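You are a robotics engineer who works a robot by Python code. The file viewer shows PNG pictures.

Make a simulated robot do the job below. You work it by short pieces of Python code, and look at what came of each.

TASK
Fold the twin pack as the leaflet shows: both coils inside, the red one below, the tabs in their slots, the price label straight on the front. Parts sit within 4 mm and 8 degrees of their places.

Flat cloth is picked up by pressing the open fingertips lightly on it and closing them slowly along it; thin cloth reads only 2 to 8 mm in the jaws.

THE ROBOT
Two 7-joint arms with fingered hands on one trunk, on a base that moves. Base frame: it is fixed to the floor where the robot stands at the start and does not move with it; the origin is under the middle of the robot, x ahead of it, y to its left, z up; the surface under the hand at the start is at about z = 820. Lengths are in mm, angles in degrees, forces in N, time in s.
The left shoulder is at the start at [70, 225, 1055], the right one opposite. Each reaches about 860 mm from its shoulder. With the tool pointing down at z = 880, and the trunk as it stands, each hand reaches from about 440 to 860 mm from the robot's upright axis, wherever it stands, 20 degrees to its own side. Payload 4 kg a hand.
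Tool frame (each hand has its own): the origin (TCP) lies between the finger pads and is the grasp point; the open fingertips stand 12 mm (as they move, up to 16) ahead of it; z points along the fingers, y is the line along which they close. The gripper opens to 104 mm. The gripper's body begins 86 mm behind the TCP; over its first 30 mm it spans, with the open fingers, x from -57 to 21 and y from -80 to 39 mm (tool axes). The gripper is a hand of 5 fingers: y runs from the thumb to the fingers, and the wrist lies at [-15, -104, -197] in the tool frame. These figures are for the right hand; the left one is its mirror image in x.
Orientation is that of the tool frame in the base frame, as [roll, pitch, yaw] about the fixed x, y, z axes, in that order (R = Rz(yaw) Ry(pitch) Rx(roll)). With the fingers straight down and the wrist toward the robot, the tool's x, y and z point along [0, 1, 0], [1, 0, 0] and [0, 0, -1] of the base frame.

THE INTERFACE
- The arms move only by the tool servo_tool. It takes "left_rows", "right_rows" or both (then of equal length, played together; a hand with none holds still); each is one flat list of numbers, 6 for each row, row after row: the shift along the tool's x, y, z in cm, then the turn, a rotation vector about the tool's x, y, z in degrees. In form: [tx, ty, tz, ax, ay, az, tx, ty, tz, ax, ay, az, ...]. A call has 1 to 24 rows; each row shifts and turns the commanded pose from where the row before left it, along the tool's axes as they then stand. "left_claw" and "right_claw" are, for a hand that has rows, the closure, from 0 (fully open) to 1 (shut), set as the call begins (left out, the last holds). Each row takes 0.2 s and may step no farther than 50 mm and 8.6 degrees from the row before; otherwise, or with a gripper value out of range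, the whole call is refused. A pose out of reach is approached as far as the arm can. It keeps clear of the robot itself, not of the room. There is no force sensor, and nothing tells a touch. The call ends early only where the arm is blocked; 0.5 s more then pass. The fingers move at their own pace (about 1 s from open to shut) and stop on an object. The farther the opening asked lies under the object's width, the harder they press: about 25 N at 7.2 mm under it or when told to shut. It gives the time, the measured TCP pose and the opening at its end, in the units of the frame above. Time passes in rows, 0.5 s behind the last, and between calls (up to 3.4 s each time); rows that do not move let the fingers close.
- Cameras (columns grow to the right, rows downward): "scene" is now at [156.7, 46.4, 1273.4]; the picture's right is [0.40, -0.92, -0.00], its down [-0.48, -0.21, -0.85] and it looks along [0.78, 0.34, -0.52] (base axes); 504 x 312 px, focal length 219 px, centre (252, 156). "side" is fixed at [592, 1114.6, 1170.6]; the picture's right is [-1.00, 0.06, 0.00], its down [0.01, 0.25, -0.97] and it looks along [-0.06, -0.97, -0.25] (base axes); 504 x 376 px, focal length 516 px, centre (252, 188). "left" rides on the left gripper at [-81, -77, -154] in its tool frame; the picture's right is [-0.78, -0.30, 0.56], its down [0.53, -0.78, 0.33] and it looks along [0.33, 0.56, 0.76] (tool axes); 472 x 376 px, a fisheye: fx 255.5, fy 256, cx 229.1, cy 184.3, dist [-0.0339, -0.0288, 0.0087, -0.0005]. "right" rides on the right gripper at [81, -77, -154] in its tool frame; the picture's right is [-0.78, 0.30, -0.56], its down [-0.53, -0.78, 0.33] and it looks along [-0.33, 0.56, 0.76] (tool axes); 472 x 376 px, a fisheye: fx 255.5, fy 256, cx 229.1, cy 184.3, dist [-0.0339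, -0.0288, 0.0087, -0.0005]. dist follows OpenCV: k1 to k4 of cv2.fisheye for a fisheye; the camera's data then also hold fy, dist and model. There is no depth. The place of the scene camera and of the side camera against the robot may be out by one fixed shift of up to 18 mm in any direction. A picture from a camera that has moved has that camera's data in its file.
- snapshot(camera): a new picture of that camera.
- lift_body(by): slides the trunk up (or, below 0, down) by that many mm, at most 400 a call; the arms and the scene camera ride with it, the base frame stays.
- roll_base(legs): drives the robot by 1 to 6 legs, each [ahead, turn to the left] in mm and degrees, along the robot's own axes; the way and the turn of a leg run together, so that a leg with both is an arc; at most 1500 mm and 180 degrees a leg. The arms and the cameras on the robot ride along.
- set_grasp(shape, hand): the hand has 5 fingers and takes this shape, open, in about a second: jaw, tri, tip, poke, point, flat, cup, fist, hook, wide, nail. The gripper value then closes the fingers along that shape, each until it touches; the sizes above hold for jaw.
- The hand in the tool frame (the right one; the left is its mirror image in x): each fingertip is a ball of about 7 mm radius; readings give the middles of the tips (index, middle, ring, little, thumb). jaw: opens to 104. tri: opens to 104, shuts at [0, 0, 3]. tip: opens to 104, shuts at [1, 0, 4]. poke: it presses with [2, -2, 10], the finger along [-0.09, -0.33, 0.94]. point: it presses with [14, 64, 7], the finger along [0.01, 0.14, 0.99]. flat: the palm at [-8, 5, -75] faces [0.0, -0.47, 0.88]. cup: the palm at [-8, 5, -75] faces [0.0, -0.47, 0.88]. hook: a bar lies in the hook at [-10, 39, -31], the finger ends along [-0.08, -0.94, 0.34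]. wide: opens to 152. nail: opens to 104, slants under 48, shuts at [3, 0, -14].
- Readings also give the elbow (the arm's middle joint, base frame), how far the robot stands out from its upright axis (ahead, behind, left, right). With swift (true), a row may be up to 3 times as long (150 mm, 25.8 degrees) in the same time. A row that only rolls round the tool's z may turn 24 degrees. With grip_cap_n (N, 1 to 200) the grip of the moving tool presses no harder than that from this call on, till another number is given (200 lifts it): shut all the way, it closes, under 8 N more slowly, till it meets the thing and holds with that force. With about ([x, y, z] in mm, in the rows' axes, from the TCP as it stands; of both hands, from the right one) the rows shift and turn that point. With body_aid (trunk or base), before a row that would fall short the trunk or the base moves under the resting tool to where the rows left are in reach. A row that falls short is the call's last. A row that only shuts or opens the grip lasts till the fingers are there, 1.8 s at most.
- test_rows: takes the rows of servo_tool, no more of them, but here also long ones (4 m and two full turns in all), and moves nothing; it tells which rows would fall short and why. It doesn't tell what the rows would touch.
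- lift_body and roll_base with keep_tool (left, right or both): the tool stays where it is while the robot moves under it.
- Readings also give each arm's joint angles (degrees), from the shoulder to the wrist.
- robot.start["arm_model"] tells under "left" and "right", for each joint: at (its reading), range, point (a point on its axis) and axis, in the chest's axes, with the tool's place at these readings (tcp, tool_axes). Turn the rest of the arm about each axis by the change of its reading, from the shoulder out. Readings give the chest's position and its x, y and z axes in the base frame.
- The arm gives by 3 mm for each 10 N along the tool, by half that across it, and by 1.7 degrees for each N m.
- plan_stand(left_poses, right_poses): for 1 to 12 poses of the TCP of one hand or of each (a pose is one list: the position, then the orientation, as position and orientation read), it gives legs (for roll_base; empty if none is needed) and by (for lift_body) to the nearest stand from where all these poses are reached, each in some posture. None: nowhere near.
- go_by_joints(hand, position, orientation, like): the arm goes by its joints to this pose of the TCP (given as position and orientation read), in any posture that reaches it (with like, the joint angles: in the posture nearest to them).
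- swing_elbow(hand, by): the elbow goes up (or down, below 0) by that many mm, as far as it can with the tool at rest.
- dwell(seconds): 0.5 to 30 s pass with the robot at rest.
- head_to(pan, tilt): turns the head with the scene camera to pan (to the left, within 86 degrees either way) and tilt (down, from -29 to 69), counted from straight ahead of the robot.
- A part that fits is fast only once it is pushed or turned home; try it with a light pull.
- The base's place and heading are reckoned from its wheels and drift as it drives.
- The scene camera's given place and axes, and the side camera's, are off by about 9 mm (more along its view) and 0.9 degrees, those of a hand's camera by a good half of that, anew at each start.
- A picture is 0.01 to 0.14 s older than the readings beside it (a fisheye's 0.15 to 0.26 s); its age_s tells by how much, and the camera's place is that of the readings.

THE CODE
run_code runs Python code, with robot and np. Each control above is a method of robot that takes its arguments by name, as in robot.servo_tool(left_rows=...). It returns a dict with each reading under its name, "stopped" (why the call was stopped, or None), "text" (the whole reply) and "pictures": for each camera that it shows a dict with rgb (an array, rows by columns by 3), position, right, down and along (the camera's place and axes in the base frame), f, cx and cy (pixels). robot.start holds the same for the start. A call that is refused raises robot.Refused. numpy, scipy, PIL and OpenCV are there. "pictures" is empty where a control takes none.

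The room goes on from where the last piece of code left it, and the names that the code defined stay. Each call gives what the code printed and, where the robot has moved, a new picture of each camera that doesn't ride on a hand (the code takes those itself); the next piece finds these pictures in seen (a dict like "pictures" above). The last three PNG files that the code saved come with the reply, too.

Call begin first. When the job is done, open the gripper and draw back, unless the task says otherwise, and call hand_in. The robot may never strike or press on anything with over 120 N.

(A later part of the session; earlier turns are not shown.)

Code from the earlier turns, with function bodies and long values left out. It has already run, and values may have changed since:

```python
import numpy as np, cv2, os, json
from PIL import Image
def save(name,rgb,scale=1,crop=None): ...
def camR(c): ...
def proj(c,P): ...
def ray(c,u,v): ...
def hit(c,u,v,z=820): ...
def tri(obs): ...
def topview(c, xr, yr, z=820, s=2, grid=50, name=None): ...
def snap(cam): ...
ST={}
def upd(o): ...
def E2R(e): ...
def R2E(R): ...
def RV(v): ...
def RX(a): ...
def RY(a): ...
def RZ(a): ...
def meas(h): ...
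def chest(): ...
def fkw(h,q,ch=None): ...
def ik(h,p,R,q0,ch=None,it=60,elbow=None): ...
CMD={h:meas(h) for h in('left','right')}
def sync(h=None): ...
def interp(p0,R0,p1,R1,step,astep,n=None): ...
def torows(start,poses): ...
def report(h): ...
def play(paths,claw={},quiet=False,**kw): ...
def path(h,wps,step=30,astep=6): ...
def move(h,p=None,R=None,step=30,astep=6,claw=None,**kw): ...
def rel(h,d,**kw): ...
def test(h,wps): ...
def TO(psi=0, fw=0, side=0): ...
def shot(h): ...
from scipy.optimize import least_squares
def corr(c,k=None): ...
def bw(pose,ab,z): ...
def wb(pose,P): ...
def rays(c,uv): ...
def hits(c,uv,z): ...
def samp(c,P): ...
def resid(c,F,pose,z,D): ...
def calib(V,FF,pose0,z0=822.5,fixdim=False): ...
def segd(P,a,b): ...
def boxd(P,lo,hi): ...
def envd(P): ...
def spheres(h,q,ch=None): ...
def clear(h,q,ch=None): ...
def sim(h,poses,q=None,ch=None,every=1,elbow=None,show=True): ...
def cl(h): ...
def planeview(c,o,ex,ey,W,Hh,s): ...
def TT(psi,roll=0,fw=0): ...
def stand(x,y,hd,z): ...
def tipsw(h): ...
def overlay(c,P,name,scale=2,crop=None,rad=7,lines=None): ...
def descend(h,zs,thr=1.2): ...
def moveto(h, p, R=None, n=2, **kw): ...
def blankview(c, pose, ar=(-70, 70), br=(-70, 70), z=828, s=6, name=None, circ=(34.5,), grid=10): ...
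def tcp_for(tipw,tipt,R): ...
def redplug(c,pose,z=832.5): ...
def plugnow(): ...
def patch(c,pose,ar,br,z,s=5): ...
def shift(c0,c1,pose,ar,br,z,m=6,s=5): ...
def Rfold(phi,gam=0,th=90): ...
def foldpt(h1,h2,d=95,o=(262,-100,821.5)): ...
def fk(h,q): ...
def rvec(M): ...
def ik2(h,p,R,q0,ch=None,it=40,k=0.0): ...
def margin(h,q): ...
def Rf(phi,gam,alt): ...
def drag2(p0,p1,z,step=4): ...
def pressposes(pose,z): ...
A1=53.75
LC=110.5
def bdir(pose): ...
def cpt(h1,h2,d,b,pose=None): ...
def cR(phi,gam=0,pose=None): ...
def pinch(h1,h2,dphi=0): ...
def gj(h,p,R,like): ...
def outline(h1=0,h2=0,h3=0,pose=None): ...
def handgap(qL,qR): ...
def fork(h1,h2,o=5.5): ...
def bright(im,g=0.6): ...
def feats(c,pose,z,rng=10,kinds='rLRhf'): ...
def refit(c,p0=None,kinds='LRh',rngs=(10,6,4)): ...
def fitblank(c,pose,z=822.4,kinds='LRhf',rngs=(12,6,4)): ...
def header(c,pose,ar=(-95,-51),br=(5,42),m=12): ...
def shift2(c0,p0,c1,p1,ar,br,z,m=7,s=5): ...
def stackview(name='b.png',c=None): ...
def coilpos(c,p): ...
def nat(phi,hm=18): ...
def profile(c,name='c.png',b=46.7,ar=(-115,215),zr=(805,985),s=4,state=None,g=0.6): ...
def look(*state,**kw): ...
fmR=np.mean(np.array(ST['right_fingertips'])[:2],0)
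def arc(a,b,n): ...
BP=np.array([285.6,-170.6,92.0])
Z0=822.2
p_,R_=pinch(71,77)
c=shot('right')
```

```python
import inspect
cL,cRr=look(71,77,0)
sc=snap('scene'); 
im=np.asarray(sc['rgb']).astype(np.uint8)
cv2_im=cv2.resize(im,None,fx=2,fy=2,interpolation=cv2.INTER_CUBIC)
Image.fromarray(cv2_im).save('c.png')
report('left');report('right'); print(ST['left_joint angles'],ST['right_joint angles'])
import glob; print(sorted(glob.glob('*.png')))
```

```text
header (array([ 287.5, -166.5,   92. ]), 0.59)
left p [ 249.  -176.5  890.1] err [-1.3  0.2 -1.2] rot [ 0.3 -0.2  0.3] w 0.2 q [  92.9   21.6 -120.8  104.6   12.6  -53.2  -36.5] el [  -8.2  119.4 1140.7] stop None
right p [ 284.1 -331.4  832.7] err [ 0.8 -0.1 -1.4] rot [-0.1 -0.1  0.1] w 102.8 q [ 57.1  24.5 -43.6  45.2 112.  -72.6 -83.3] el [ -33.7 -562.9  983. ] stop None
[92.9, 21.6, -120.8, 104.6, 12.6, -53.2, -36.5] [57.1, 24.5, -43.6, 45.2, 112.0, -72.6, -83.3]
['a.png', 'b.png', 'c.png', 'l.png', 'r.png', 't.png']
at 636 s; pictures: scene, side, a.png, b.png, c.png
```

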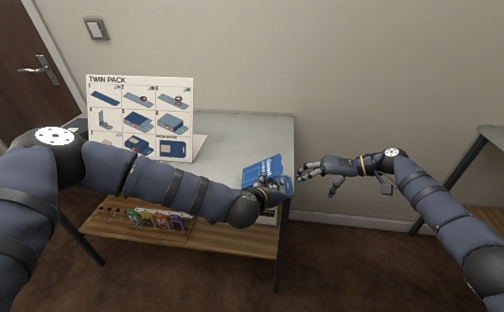

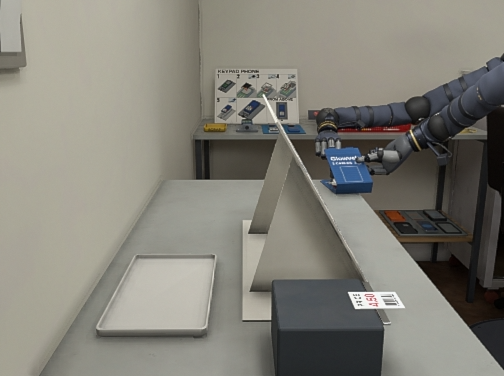

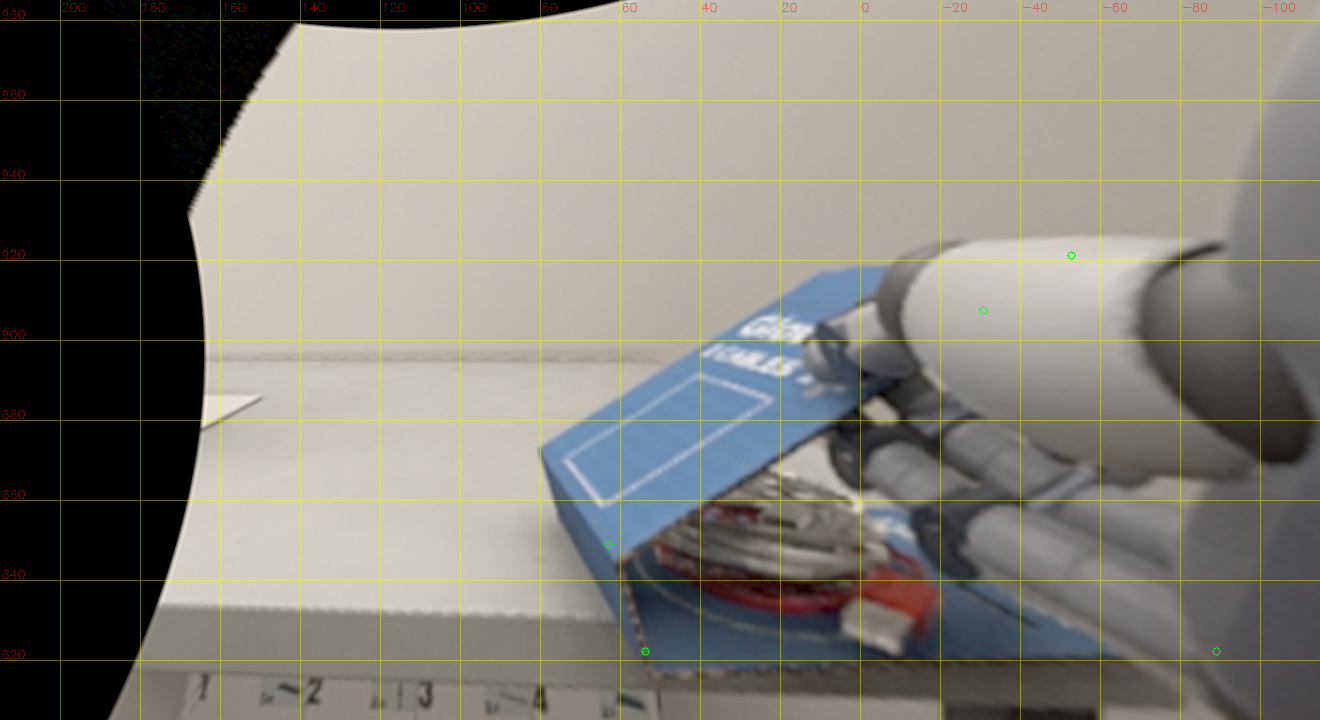

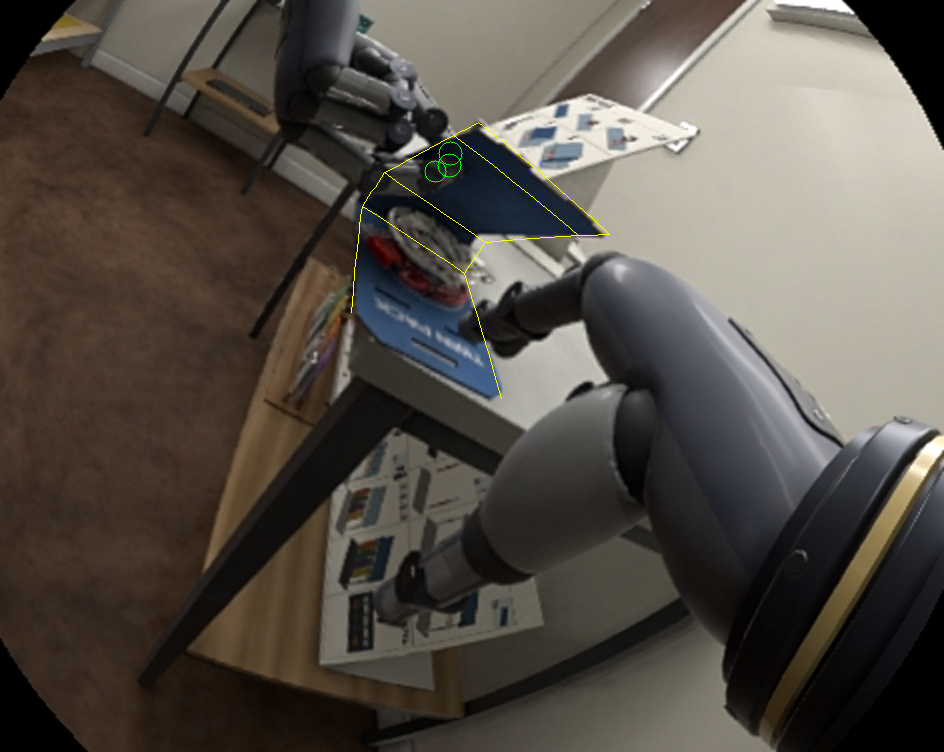

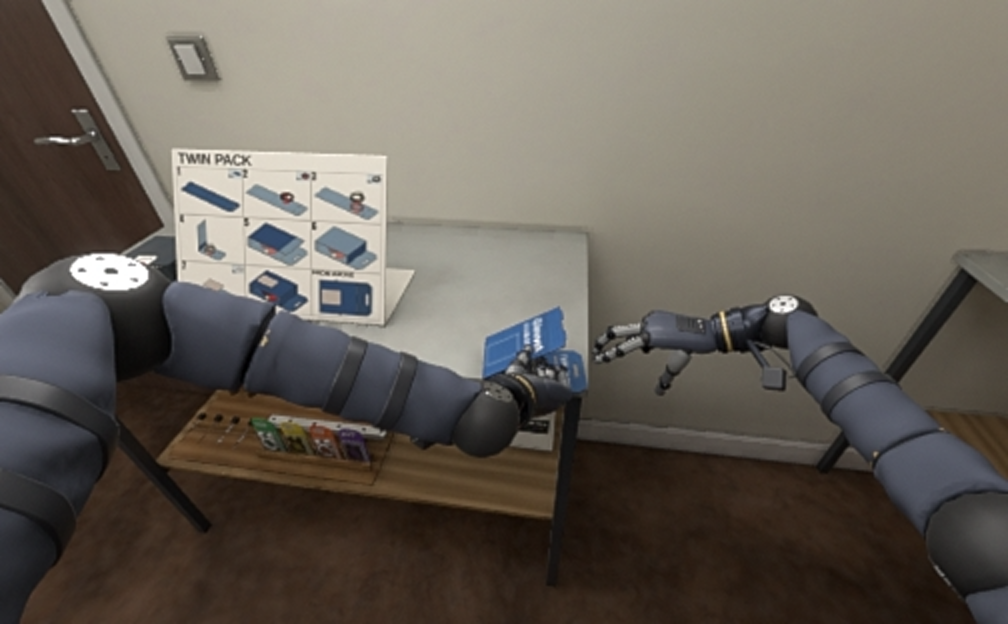

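```python
print(tipsw('left'), wb(BP,tipsw('left')))
print(ST['right_fingertips'], fmR)
H3=cpt(71,77,LC,0); print(H3,wb(BP,H3))
def flap_pose(h3,h1=71,h2=77,d=19,o=8.0,b=2,fw=35,psi=88):
    ea,eb,ez=bdir(BP); f=np.radians(h1+h2+h3); u=ea*np.cos(f)+ez*np.sin(f); n=ea*np.sin(f)-ez*np.cos(f)
    tip=cpt(h1,h2,LC,b)+u*d+n*o; R=TO(psi,fw)
    return tcp_for(tip,fmR,R),R
for fw in (25,35,45):
  for psi in (82,92):
    ps=[flap_pose(h,fw=fw,psi=psi) for h in range(0,126,25)]
    q=sim('right',path('right',[ps[0]])+ps); print(fw,psi,handgap(ST['left_joint angles'],q), ps[0][0],ps[-1][0])
overlay(cRr,tipsw('left')[[0,1,4]],'b.png',5,crop=(160,40,320,210),lines=outline(71,77,0))
```

```text
[[ 251.8 -169.   880.8]
 [ 251.9 -187.2  891.1]
 [ 184.5 -198.1  907.5]
 [ 180.4 -207.4  914.6]
 [ 251.4 -172.5  895. ]] [[  2.8  33.7]
 [-15.4  34.2]
 [-24.  102. ]
 [-33.1 106.4]
 [ -0.7  34.2]]
[[7.5, 56.2, 4.0], [-8.8, 58.9, 3.2], [-25.6, -6.7, -54.9], [-36.2, -7.7, -62.2], [0.1, -59.7, 2.5]] [-0.2 58.8  3.5]
[ 286.7 -201.3  907.5] [-30.8   0. ]
right q [ 59.   22.3 -48.   55.8 106.6 -65.8 -69.7] ikerr 0.0 elbow [ -24.5 -547.1  986.7] {'leaf': (330, 'fing'), 'wall': (436, 'palm'), 'table': (70, 'thumb'), 'disp': (757, 'fing')}
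25 82 (70, 'fing', 'fing') [ 277.2 -267.5  902.6] [ 277.  -262.6  866.3]
right q [ 66.7  13.8 -47.9  33.8 109.7 -79.3 -85.3] ikerr 0.0 elbow [   3.3 -499.  1019.3] {'leaf': (326, 'fing'), 'wall': (414, 'wrist'), 'table': (70, 'thumb'), 'disp': (754, 'fing')}
25 92 (75, 'fing', 'fing') [ 286.8 -268.   902.6] [ 286.6 -263.2  866.3]
right q [ 54.4  20.5 -42.1  51.7 113.6 -66.  -79.8] ikerr 0.0 elbow [ -34.6 -539.1  964.5] {'leaf': (336, 'fing'), 'wall': (436, 'palm'), 'table': (53, 'thumb'), 'disp': (765, 'fing')}
35 82 (68, 'fing', 'fing') [ 277.9 -262.9  893.4] [ 277.7 -258.1  857.1]
right q [ 65.7  10.6 -42.9  23.  115.6 -82.7 -95.6] ikerr 0.0 elbow [   3.8 -482.  1014. ] {'leaf': (332, 'fing'), 'wall': (413, 'wrist'), 'table': (54, 'thumb'), 'disp': (762, 'fing')}
35 92 (73, 'fing', 'fing') [ 286.6 -263.4  893.4] [ 286.4 -258.6  857.1]
right q [ 51.3  17.1 -36.4  44.7 120.5 -68.9 -90.6] ikerr 0.0 elbow [ -39.8 -522.   948.7] {'leaf': (341, 'fing'), 'wall': (436, 'palm'), 'table': (37, 'thumb'), 'disp': (771, 'fing')}
45 82 (65, 'fing', 'fing') [ 278.7 -256.9  885.1] [ 278.5 -252.   848.9]
right q [  63.7    8.8  -39.1   17.   122.1  -86.  -102.8] ikerr 8.5 elbow [   0.5 -472.9 1003.8] {'leaf': (339, 'fing'), 'wall': (413, 'wrist'), 'table': (40, 'thumb'), 'disp': (768, 'fing')}
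45 92 (65, 'fing', 'fing') [ 286.4 -257.3  885.1] [ 286.2 -252.4  848.9]
at 636 s; pictures: b.png
```

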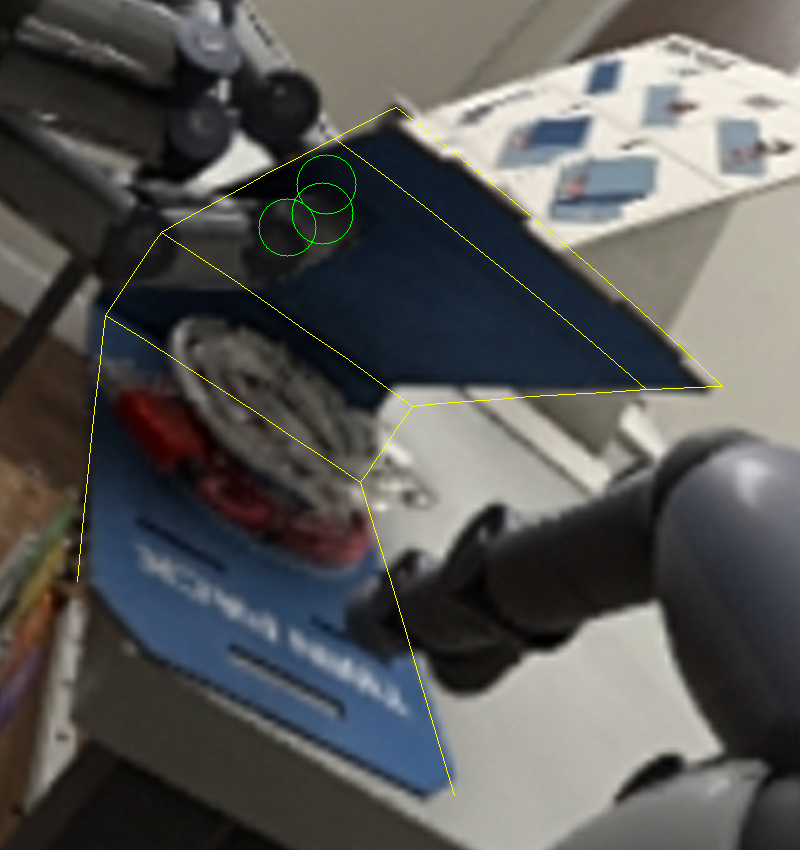

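```python
FB=14
p0,R0=flap_pose(0,o=16,b=FB,fw=32,psi=82)
pu=CMD['right'][0].copy(); pu[2]=p0[2]+15
wps=[(pu,R0),(p0+[0,0,12],R0),(p0,R0)]
q=sim('right',path('right',wps)); print(handgap(ST['left_joint angles'],q))
play({'right':path('right',wps,step=20)})
print(wb(BP,tipsw('right')[:2]),tipsw('right')[:2,2])
cL=shot('left'); cRr=shot('right')
overlay(cRr,np.r_[tipsw('left')[[0,1,4]],tipsw('right')[:2]],'b.png',3,crop=(100,30,380,300),lines=outline(71,77,0))
overlay(cL,np.r_[tipsw('left')[[0,1,4]],tipsw('right')[:2]],'a.png',2,lines=outline(71,77,0))
```

```text
right q [ 56.5  25.1 -44.1  62.5 110.8 -64.8 -68.5] ikerr 0.0 elbow [ -35.1 -563.1  979.2] {'leaf': (347, 'fing'), 'wall': (434, 'palm'), 'table': (93, 'fing'), 'disp': (768, 'fing')}
(84, 'palm', 'fing')
right p [ 264.7 -260.7  902.7] err [-0.8 -0.  -0.1] rot [-0.1  0.1  0. ] w 102.8 q [ 57.1  25.5 -45.2  62.4 111.8 -64.5 -68.6] el [ -35.  -566.1  980.1] stop None
[[-39.   22.7]
 [-39.9   6.3]] [929.  931.1]
at 640 s; pictures: scene, side, b.png, a.png
```

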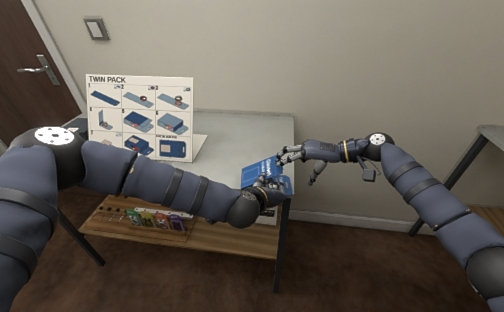

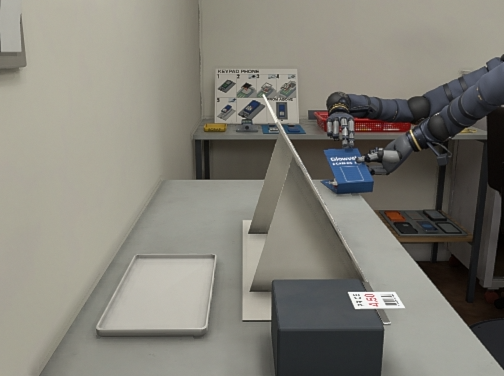

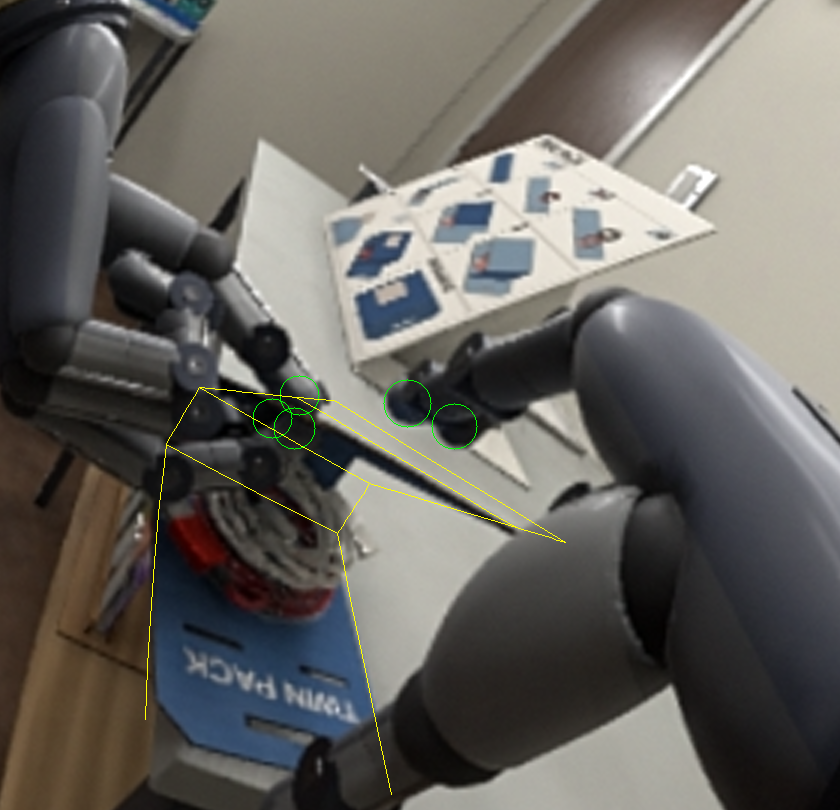

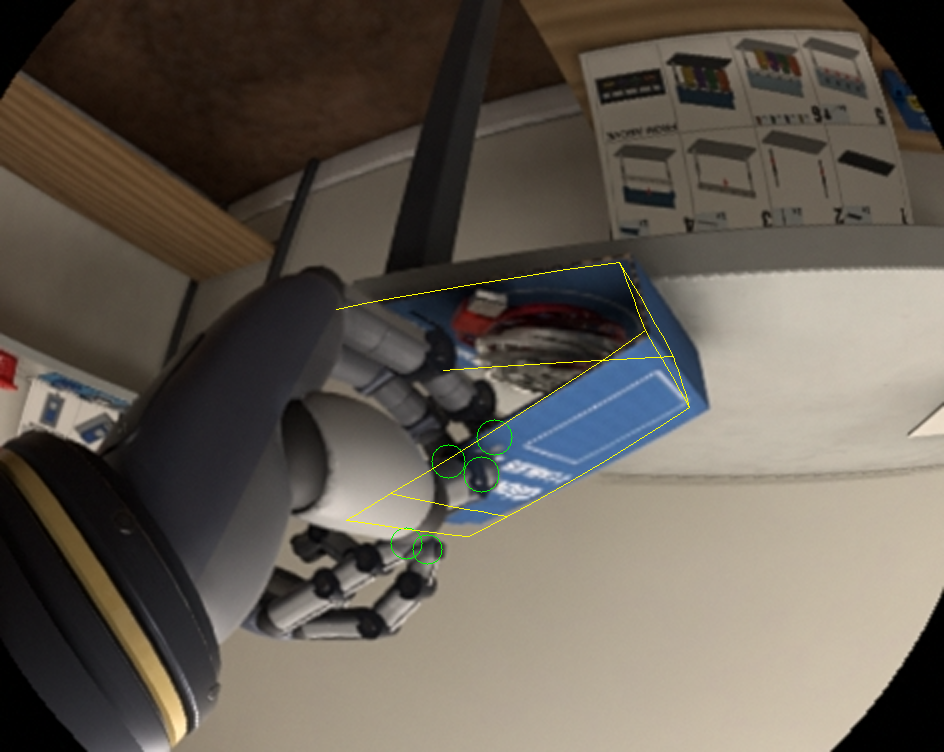

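```python
FP=lambda h,**k: flap_pose(h,**{**dict(b=FB,fw=32,psi=82,d=18,o=7.5),**k})
def look2(*state):
    global cL,cRr
    cL=shot('left'); cRr=shot('right')
    T=np.r_[tipsw('left')[[0,1,4]],tipsw('right')[:2]]
    overlay(cRr,T,'b.png',3,crop=(100,30,380,300),lines=outline(*state))
    overlay(cL,T,'a.png',3,crop=(130,90,400,330),lines=outline(*state))
    print('R tips',wb(BP,tipsw('right')[:2]).round(1).tolist(),tipsw('right')[:2,2]); report('left')
play({'right':[FP(0,o=12),FP(0)]+[FP(h) for h in range(6,49,6)]})
look2(71,77,48)
```

```text
right p [ 266.1 -272.2  881.2] err [ 0.2  0.2 -0.3] rot [0.2 0.1 0.1] w 102.8 q [ 55.4  25.4 -44.1  60.  112.5 -65.5 -72.4] el [ -39.9 -566.1  971.6] stop None
R tips [[-48.3, 23.1], [-50.5, 5.5]] [910.4 909.1]
left p [ 248.9 -177.3  889.4] err [-1.4 -0.6 -1.9] rot [ 0.3 -0.2 -0. ] w 0.2 q [  93.    21.6 -120.8  104.7   12.8  -53.2  -36.7] el [  -7.1  120.5 1139.1] stop None
at 643 s; pictures: scene, side, b.png, a.png
```

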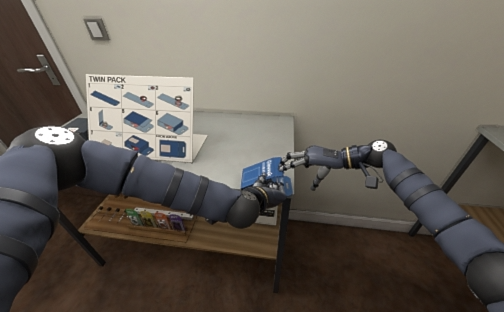

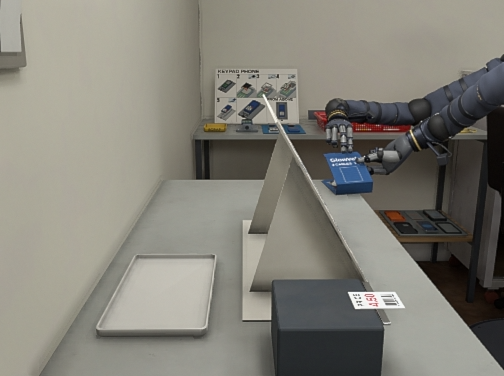

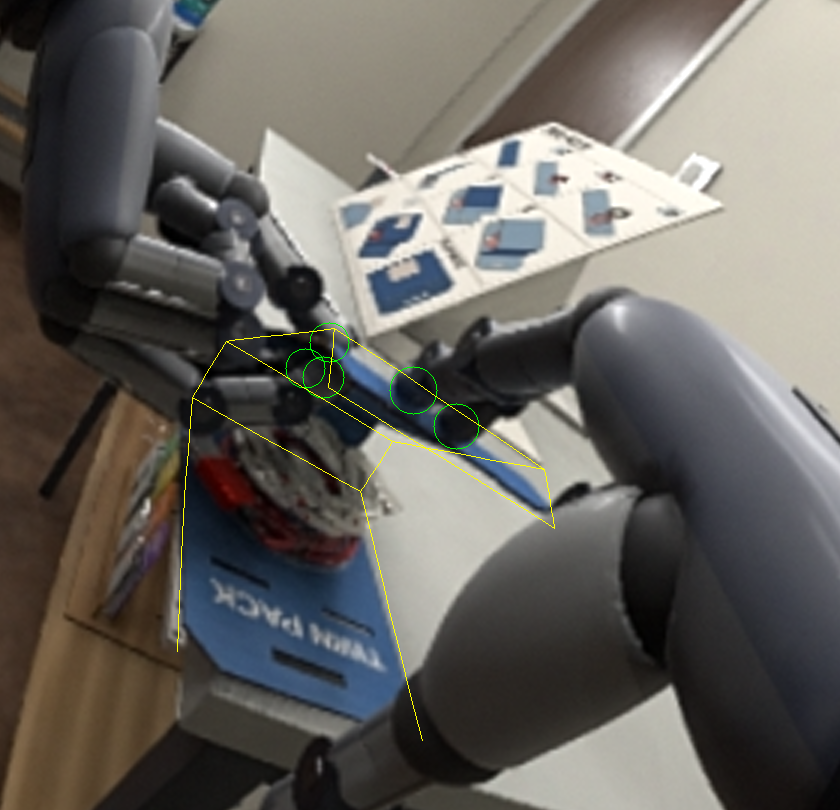

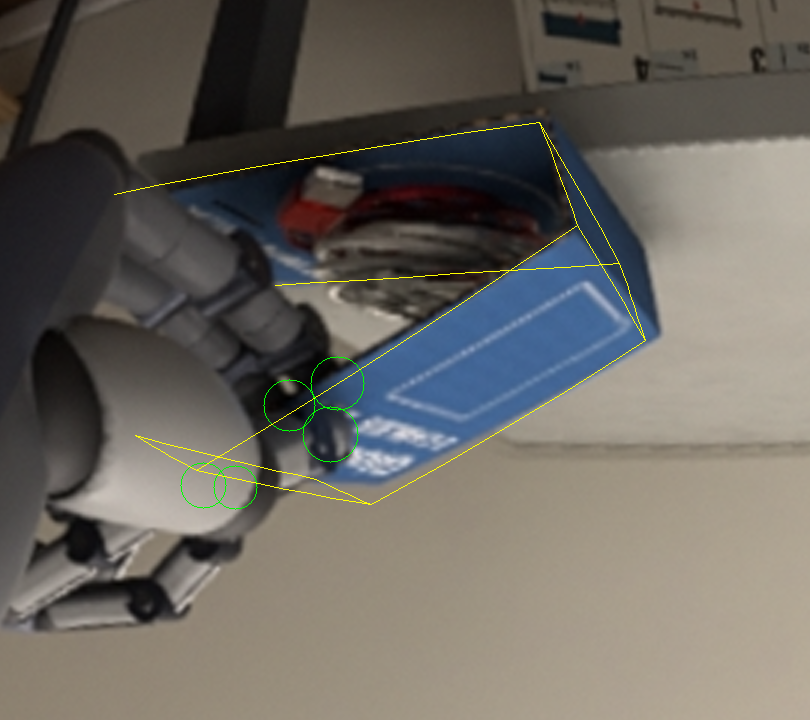

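```python
save(cRr,'b.png',8,(190,125,310,215)) if False else None
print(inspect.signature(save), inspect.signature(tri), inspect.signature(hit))
def zoom(c,crop,s,name,g=0.7):
    im=bright(np.asarray(c['rgb']).astype(np.uint8),g)[crop[1]:crop[3],crop[0]:crop[2]]
    im=cv2.resize(im,None,fx=s,fy=s,interpolation=cv2.INTER_CUBIC); ov=im.copy()
    for u in range((crop[0]+9)//10*10,crop[2],10):
        x=int((u-crop[0]+0.5)*s); cv2.line(ov,(x,0),(x,im.shape[0]),(255,255,0),1); cv2.putText(ov,str(u),(x+1,11),0,0.4,(255,0,0),1)
    for v in range((crop[1]+9)//10*10,crop[3],10):
        y=int((v-crop[1]+0.5)*s); cv2.line(ov,(0,y),(im.shape[1],y),(255,255,0),1); cv2.putText(ov,str(v),(1,y-2),0,0.4,(255,0,0),1)
    Image.fromarray(cv2.addWeighted(ov,0.35,im,0.65,0)).save(name)
zoom(cRr,(190,125,310,215),8,'b.png'); zoom(cL,(210,170,360,270),7,'a.png')
sd=snap('side'); zoom(sd,(305,130,395,205),10,'c.png')
```

```text
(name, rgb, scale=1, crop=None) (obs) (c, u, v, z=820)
at 643 s; pictures: b.png, a.png, c.png
```

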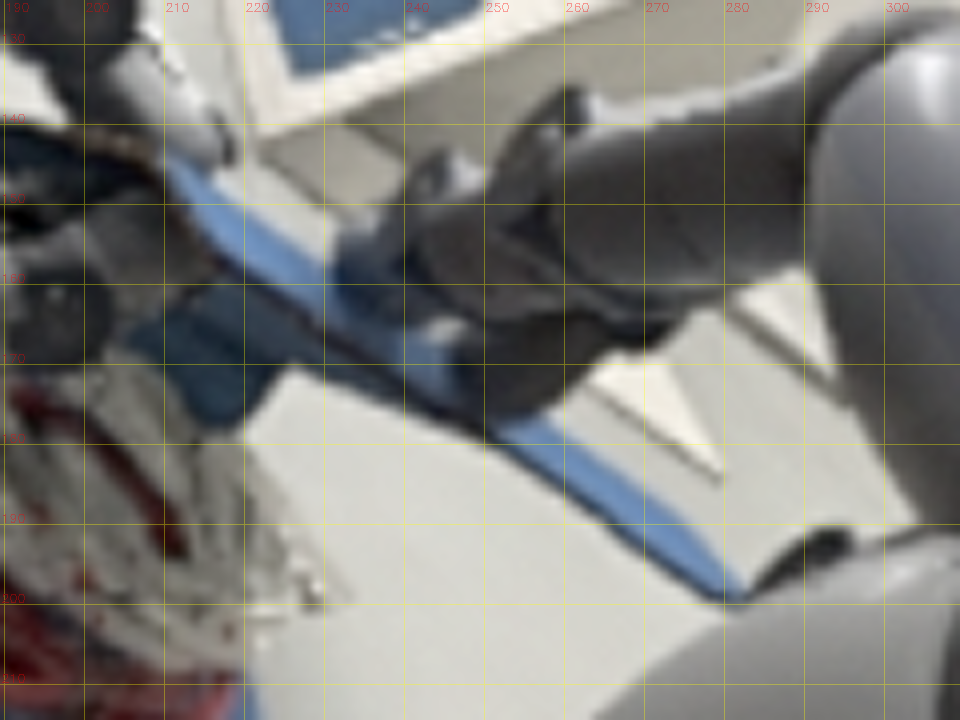

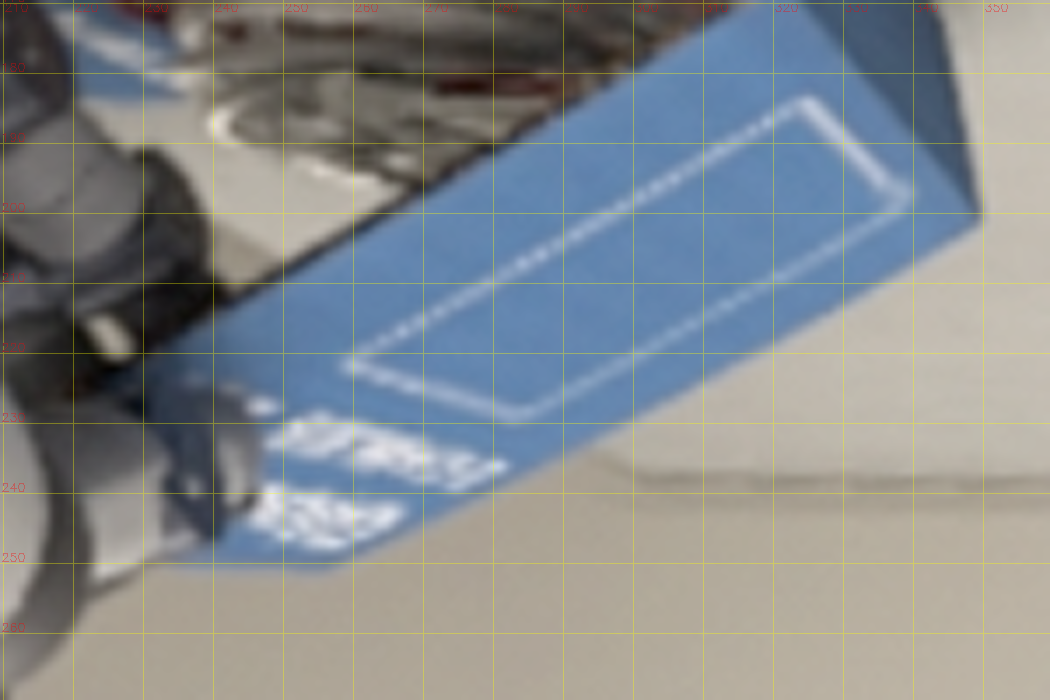

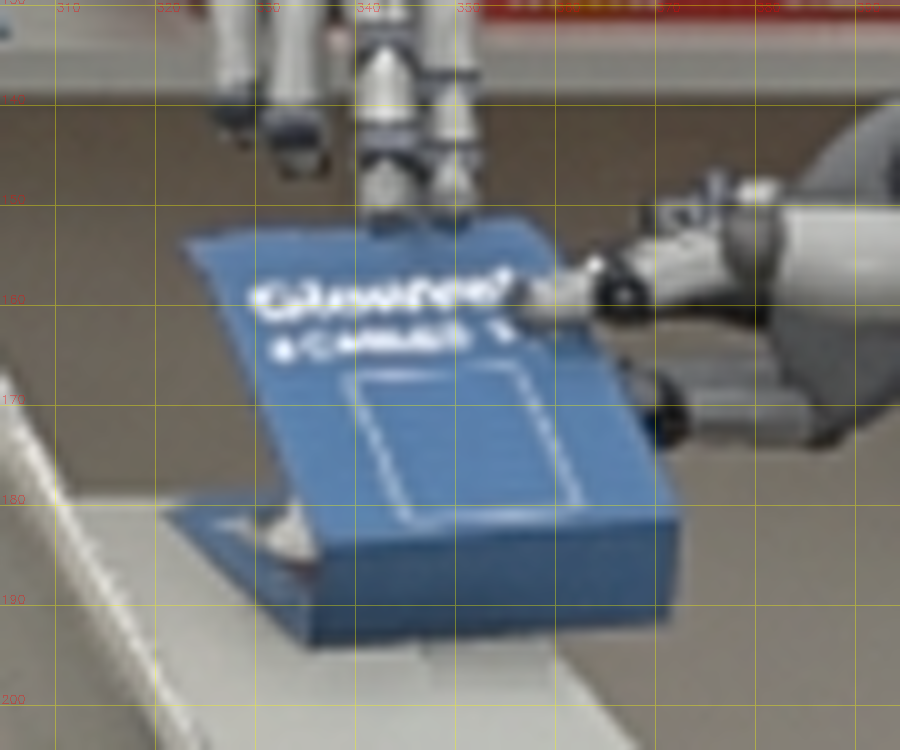

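```python
def corner(par,k,b):
    pose=par[:3]; h1,h2,h3=par[3:6]; ea,eb,ez=bdir(pose); a3=np.radians(h1+h2+h3)
    if k==0: return bw(pose,[-89,b],Z0)
    if k==1: return bw(pose,[A1,b],Z0)
    if k==2: return cpt(h1,h2,0,b,pose)
    if k==3: return cpt(h1,h2,LC,b,pose)
    if k==4: return cpt(h1,h2,LC,b,pose)+26*(ea*np.cos(a3)+ez*np.sin(a3))
def fitcard(obs,par0,w=(5,5,3,30,30,60)):
    par0=np.array(par0,float)
    def r(p): return np.r_[np.concatenate([proj(corr(c),corner(p,k,b))-uv for c,k,b,uv in obs]),(p-par0)/w]
    s=least_squares(r,par0,loss='soft_l1'); print(s.x.round(1),s.fun[:-6].reshape(-1,2).round(1).tolist()); return s.x
W=46.7
obs=[(cRr,3,W,(210.5,144)),(cRr,4,W,(217,157)),(cRr,3,-W,(275,189.5)),(cRr,4,-W,(283,199.5)),(cRr,2,-W,(226,170)),(cL,2,-W,(350,201)),(cL,3,-W,(257,251.5)),(cL,1,W,(313,127)),(cL,2,W,(320,167))]
par=fitcard(obs,list(BP)+[71,77,30])
print(tri([(corr(cRr),275,189.5),(corr(cL),257,251.5)]), corner(par,3,-W), tri([(corr(cRr),226,170),(corr(cL),350,201)]),corner(par,2,-W))
print(wb(BP,corner(par,3,0)),corner(par,3,0))
```

```text
[ 283.2 -163.    96.    78.9   73.2   17.3] [[-2.5, 2.0], [-0.2, -0.1], [1.7, -1.2], [6.1, 1.1], [0.7, 1.5], [0.6, 0.9], [-0.2, 1.3], [-0.2, -1.7], [0.5, -4.9]]
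(array([ 333.2, -196.3,  899.9]), [[0.3, -0.3], [-0.0, -0.4]]) [ 333.6 -196.4  901.6] (array([321. , -99.4, 850.6]), [[-0.4, 0.3], [0.2, 0.8]]) [323.5 -99.2 849.9]
[-30.7  -0.5] [ 287.2 -201.2  901.6]
at 643 s; pictures: none, as the robot has not moved
```

```python
def FA(phi,ca=-30.7,cz=901,d=18,o=7.5,b=FB,fw=32,psi=84):
    ea,eb,ez=bdir(BP); f=np.radians(phi); u=ea*np.cos(f)+ez*np.sin(f); n=ea*np.sin(f)-ez*np.cos(f)
    tip=bw(BP,[ca,b],cz)+u*d+n*o; R=TO(psi,fw)
    return tcp_for(tip,fmR,R),R
play({'right':[FA(p) for p in range(185,226,5)]})
look2(79,73,73)
zoom(cRr,(170,110,310,230),7,'b.png'); zoom(cL,(170,110,370,280),5,'a.png')
```

```text
right p [ 269.1 -272.5  864.7] err [ 1.4 -1.3 -0.6] rot [ 0.3  0.2 -0. ] w 102.9 q [ 55.7  23.1 -43.7  54.4 113.2 -68.4 -77.2] el [ -35.4 -552.9  970.3] stop None
R tips [[-51.3, 22.7], [-50.7, 5.7]] [890.4 892.3]
left p [ 249.7 -176.8  889.7] err [-0.6 -0.1 -1.6] rot [ 0.  -0.1  0.2] w 0.0 q [  92.9   21.8 -120.7  104.7   12.6  -53.   -36.5] el [ -10.1  123.9 1138.7] stop None
at 647 s; pictures: scene, side, b.png, a.png
```

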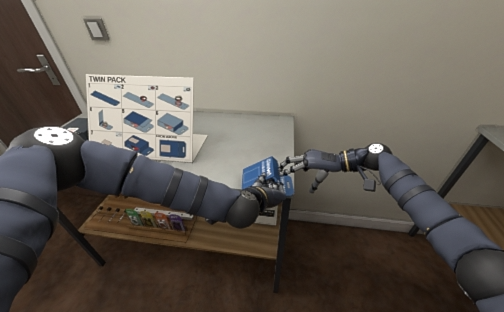

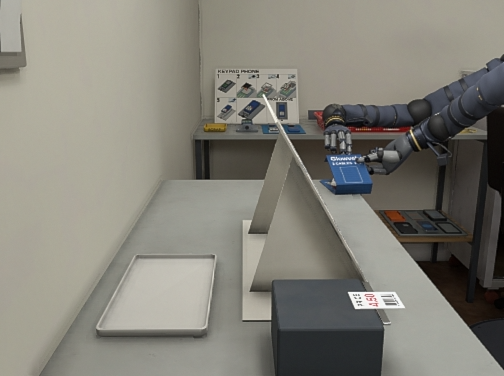

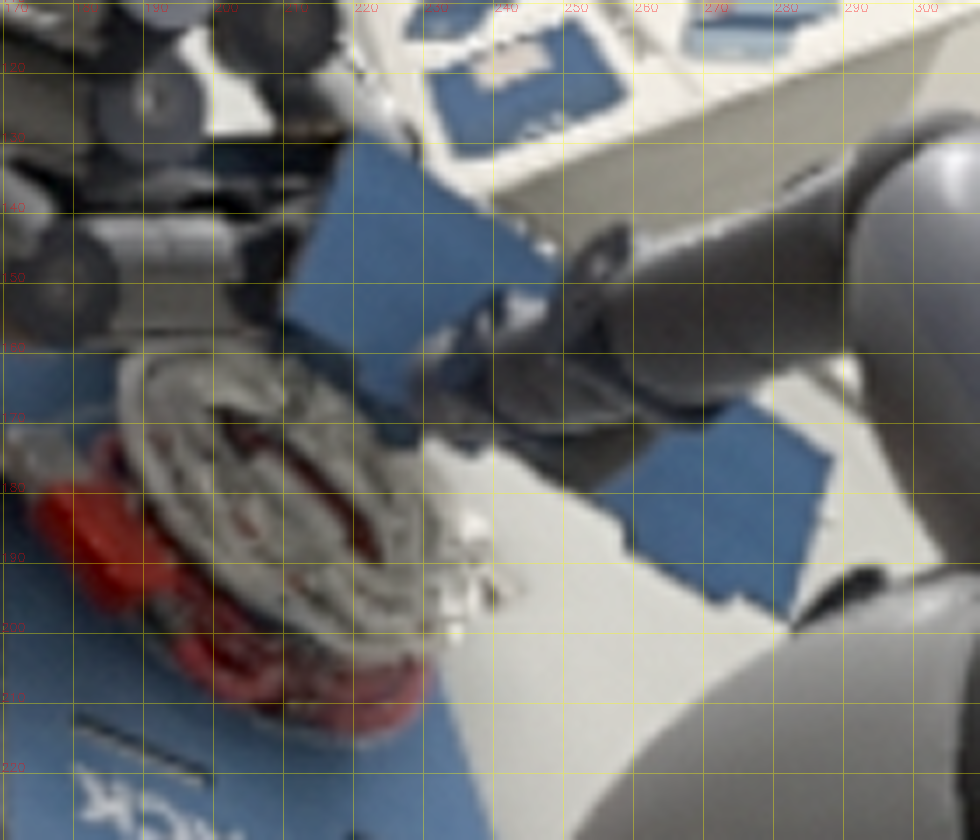

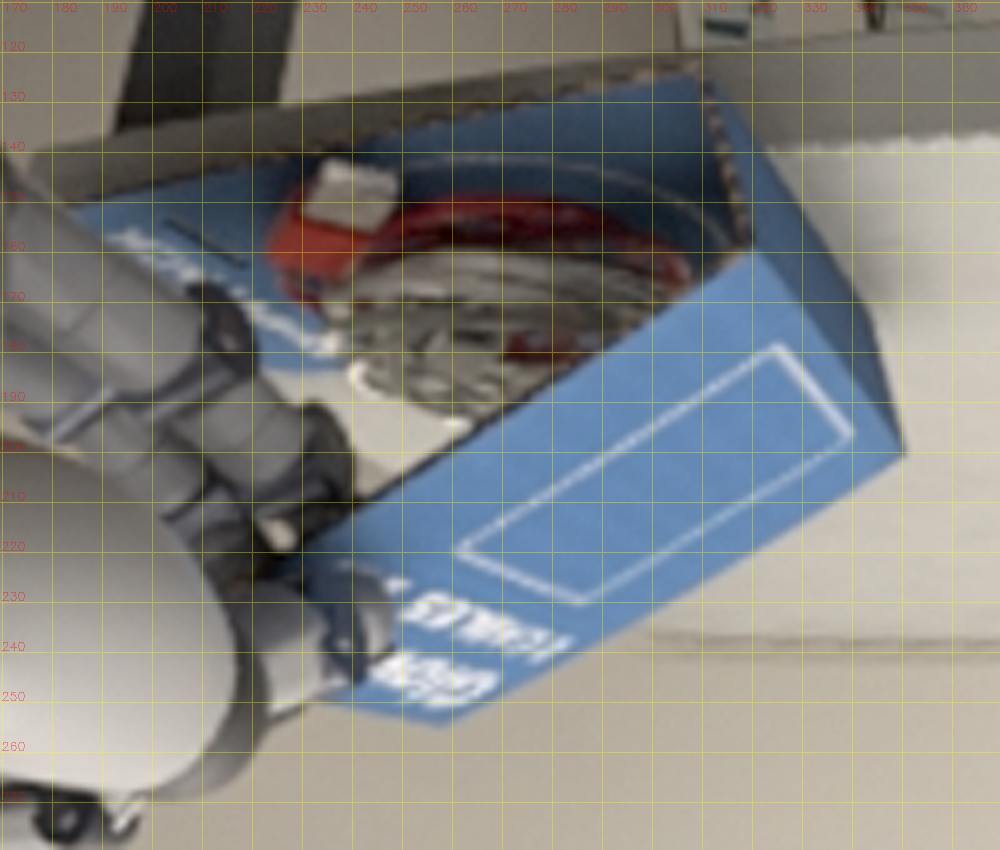

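```python
obs=[(cRr,3,W,(219.5,128)),(cRr,4,W,(209.5,154)),(cRr,3,-W,(288.5,175)),(cRr,4,-W,(282.5,199)),(cL,2,-W,(350.5,200.5)),(cL,3,-W,(258,254.5)),(cL,1,W,(311,123)),(cL,2,W,(319.5,159.5))]
par=fitcard(obs,par)
print(tri([(corr(cRr),288.5,175),(corr(cL),258,254.5)]), corner(par,3,-W))
for b in (22,6): print(wb(BP,corner(par,3,b)),corner(par,3,b)[2],wb(BP,corner(par,4,b)),corner(par,4,b)[2])
print(header(cRr,BP))
```

```text
[ 280.9 -163.    96.8   77.7   73.5   74.3] [[0.1, -0.4], [0.1, -0.0], [-0.4, 0.3], [-0.1, -0.7], [1.0, 0.7], [-0.4, -0.6], [-0.2, 0.4], [-0.3, 0.7]]
(array([ 332.1, -193.8,  903.5]), [[0.1, -0.1], [-0.0, -0.1]]) [ 331.7 -194.3  903. ]
[-31.   23.2] 903.0123928069951 [-49.2  21.7] 884.4717728810579
[-29.7   7.3] 903.0123928069951 [-47.8   5.8] 884.4717728810579
(array([ 287.3, -166.9,   92. ]), 0.65)
at 647 s; pictures: none, as the robot has not moved
```

```python
BP=np.array(par[:3]); ca,cz=wb(BP,corner(par,3,0))[0],corner(par,3,0)[2]; print(ca,cz)
ps=[FA(p,ca=ca,cz=cz+1,d=d,o=7,fw=fw,psi=86) for p,d,fw in [(228,21,33),(233,20,34),(238,19,35),(243,18,36),(248,18,37),(253,18,38),(257,18,39)]]
q=sim('right',ps); print(handgap(ST['left_joint angles'],q))
play({'right':ps})
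look2(*par[3:5],106)
zoom(cRr,(170,110,310,230),7,'b.png'); zoom(cL,(170,110,370,280),5,'a.png')
```

```text
-37.0633565603106 903.0123928069951
right q [ 54.7  18.8 -40.4  45.7 117.8 -71.9 -86.8] ikerr 0.0 elbow [ -33.5 -529.4  963.2] {'leaf': (344, 'fing'), 'wall': (445, 'palm'), 'table': (50, 'thumb'), 'disp': (771, 'fing')}
(64, 'fing', 'fing')
right p [ 270.1 -259.9  853.1] err [ 1.   0.1 -0.6] rot [-0.  -0.3  0.1] w 102.9 q [ 54.4  18.9 -40.   46.2 117.4 -72.  -86.8] el [ -32.2 -529.8  963. ] stop None
R tips [[-47.7, 22.6], [-50.0, 4.9]] [889.7 887.1]
left p [ 249.8 -176.6  890.2] err [-0.5  0.1 -1.1] rot [-0.1 -0.2  0.2] w 0.0 q [  92.9   21.8 -120.7  104.8   12.6  -53.1  -36.5] el [  -7.6  122.8 1139.8] stop None
at 650 s; pictures: scene, side, b.png, a.png
```

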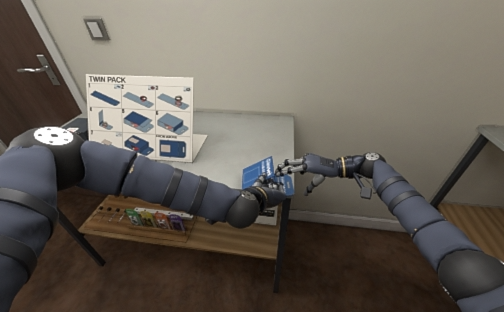

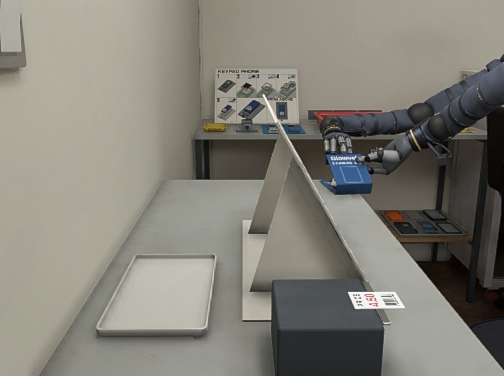

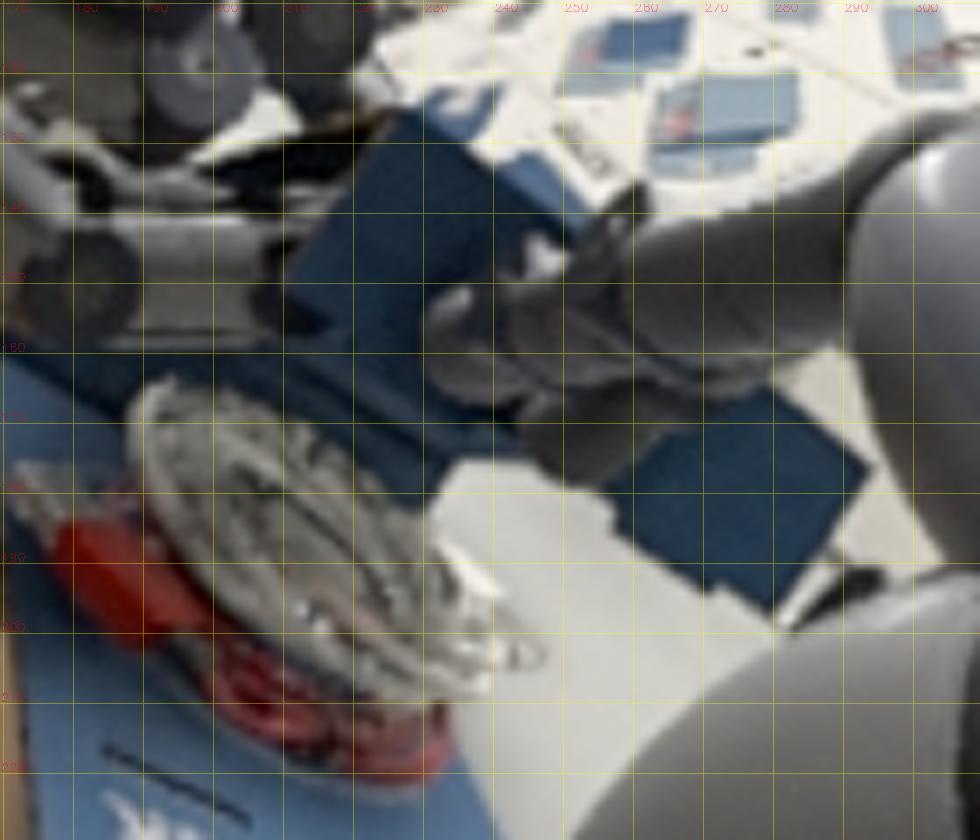

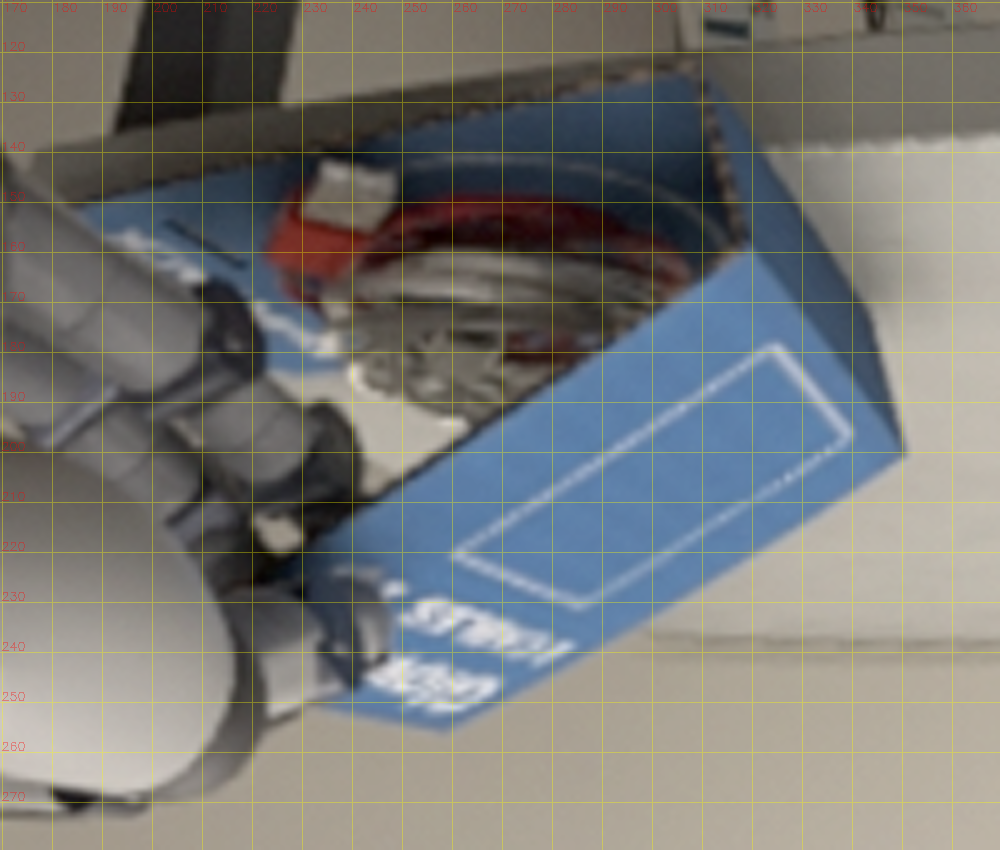

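```python
obs=[(cRr,3,W,(227.5,125)),(cRr,4,W,(209.5,150.5)),(cRr,3,-W,(293.5,176.5)),(cRr,4,-W,(279.5,198)),(cL,2,-W,(350.5,200.5)),(cL,3,-W,(258,255.5)),(cL,1,W,(309.5,123)),(cL,2,W,(319,159.5))]
par=fitcard(obs,par)
ca,cz=wb(BP,corner(par,3,14))[0],corner(par,3,0)[2]; print(ca,cz,sum(par[3:6]))
phi_now=sum(par[3:6]); tgt=par[3]+par[4]+121; extra=tgt-phi_now; print(extra)
if 5<extra<28:
    ps=[FA(257+extra*t,ca=ca,cz=cz+0.5,d=18,o=7,fw=39+3*t,psi=86) for t in np.linspace(0,1,6)[1:]]
    sim('right',ps); play({'right':ps}); upd(robot.dwell(seconds=1.0))
    look2(*par[3:5],121)
    zoom(cRr,(170,110,310,230),7,'b.png'); zoom(cL,(170,110,370,280),5,'a.png')
```

```text
[ 281.3 -163.2   97.1   76.5   73.6  108.5] [[-0.8, -0.4], [-0.2, -0.2], [0.5, 0.5], [0.4, -0.1], [0.9, 0.2], [0.3, -0.3], [-0.0, 0.4], [-0.5, 0.2]]
-35.76902228772637 904.6773352750931 258.6070317489942
12.539128333915869
right q [ 53.8  17.3 -38.6  43.5 119.2 -72.6 -89.5] ikerr 0.0 elbow [ -34.6 -521.4  957.8] {'leaf': (341, 'fing'), 'wall': (446, 'palm'), 'table': (41, 'thumb'), 'disp': (768, 'fing')}
right p [ 269.2 -253.   851.4] err [0.6 0.2 1. ] rot [ 0.2 -0.1  0.3] w 103.1 q [ 53.6  17.3 -38.3  43.7 119.2 -72.8 -89.7] el [ -32.7 -520.7  956. ] stop None
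R tips [[-41.5, 22.5], [-44.9, 5.7]] [887.  886.6]
left p [ 249.  -175.2  890.3] err [-1.3  1.5 -1. ] rot [-0.1 -0.2  0.3] w 0.0 q [  92.9   21.9 -120.7  104.8   12.5  -53.1  -36.4] el [  -8.5  122.9 1142.1] stop None
at 654 s; pictures: scene, side, b.png, a.png
```

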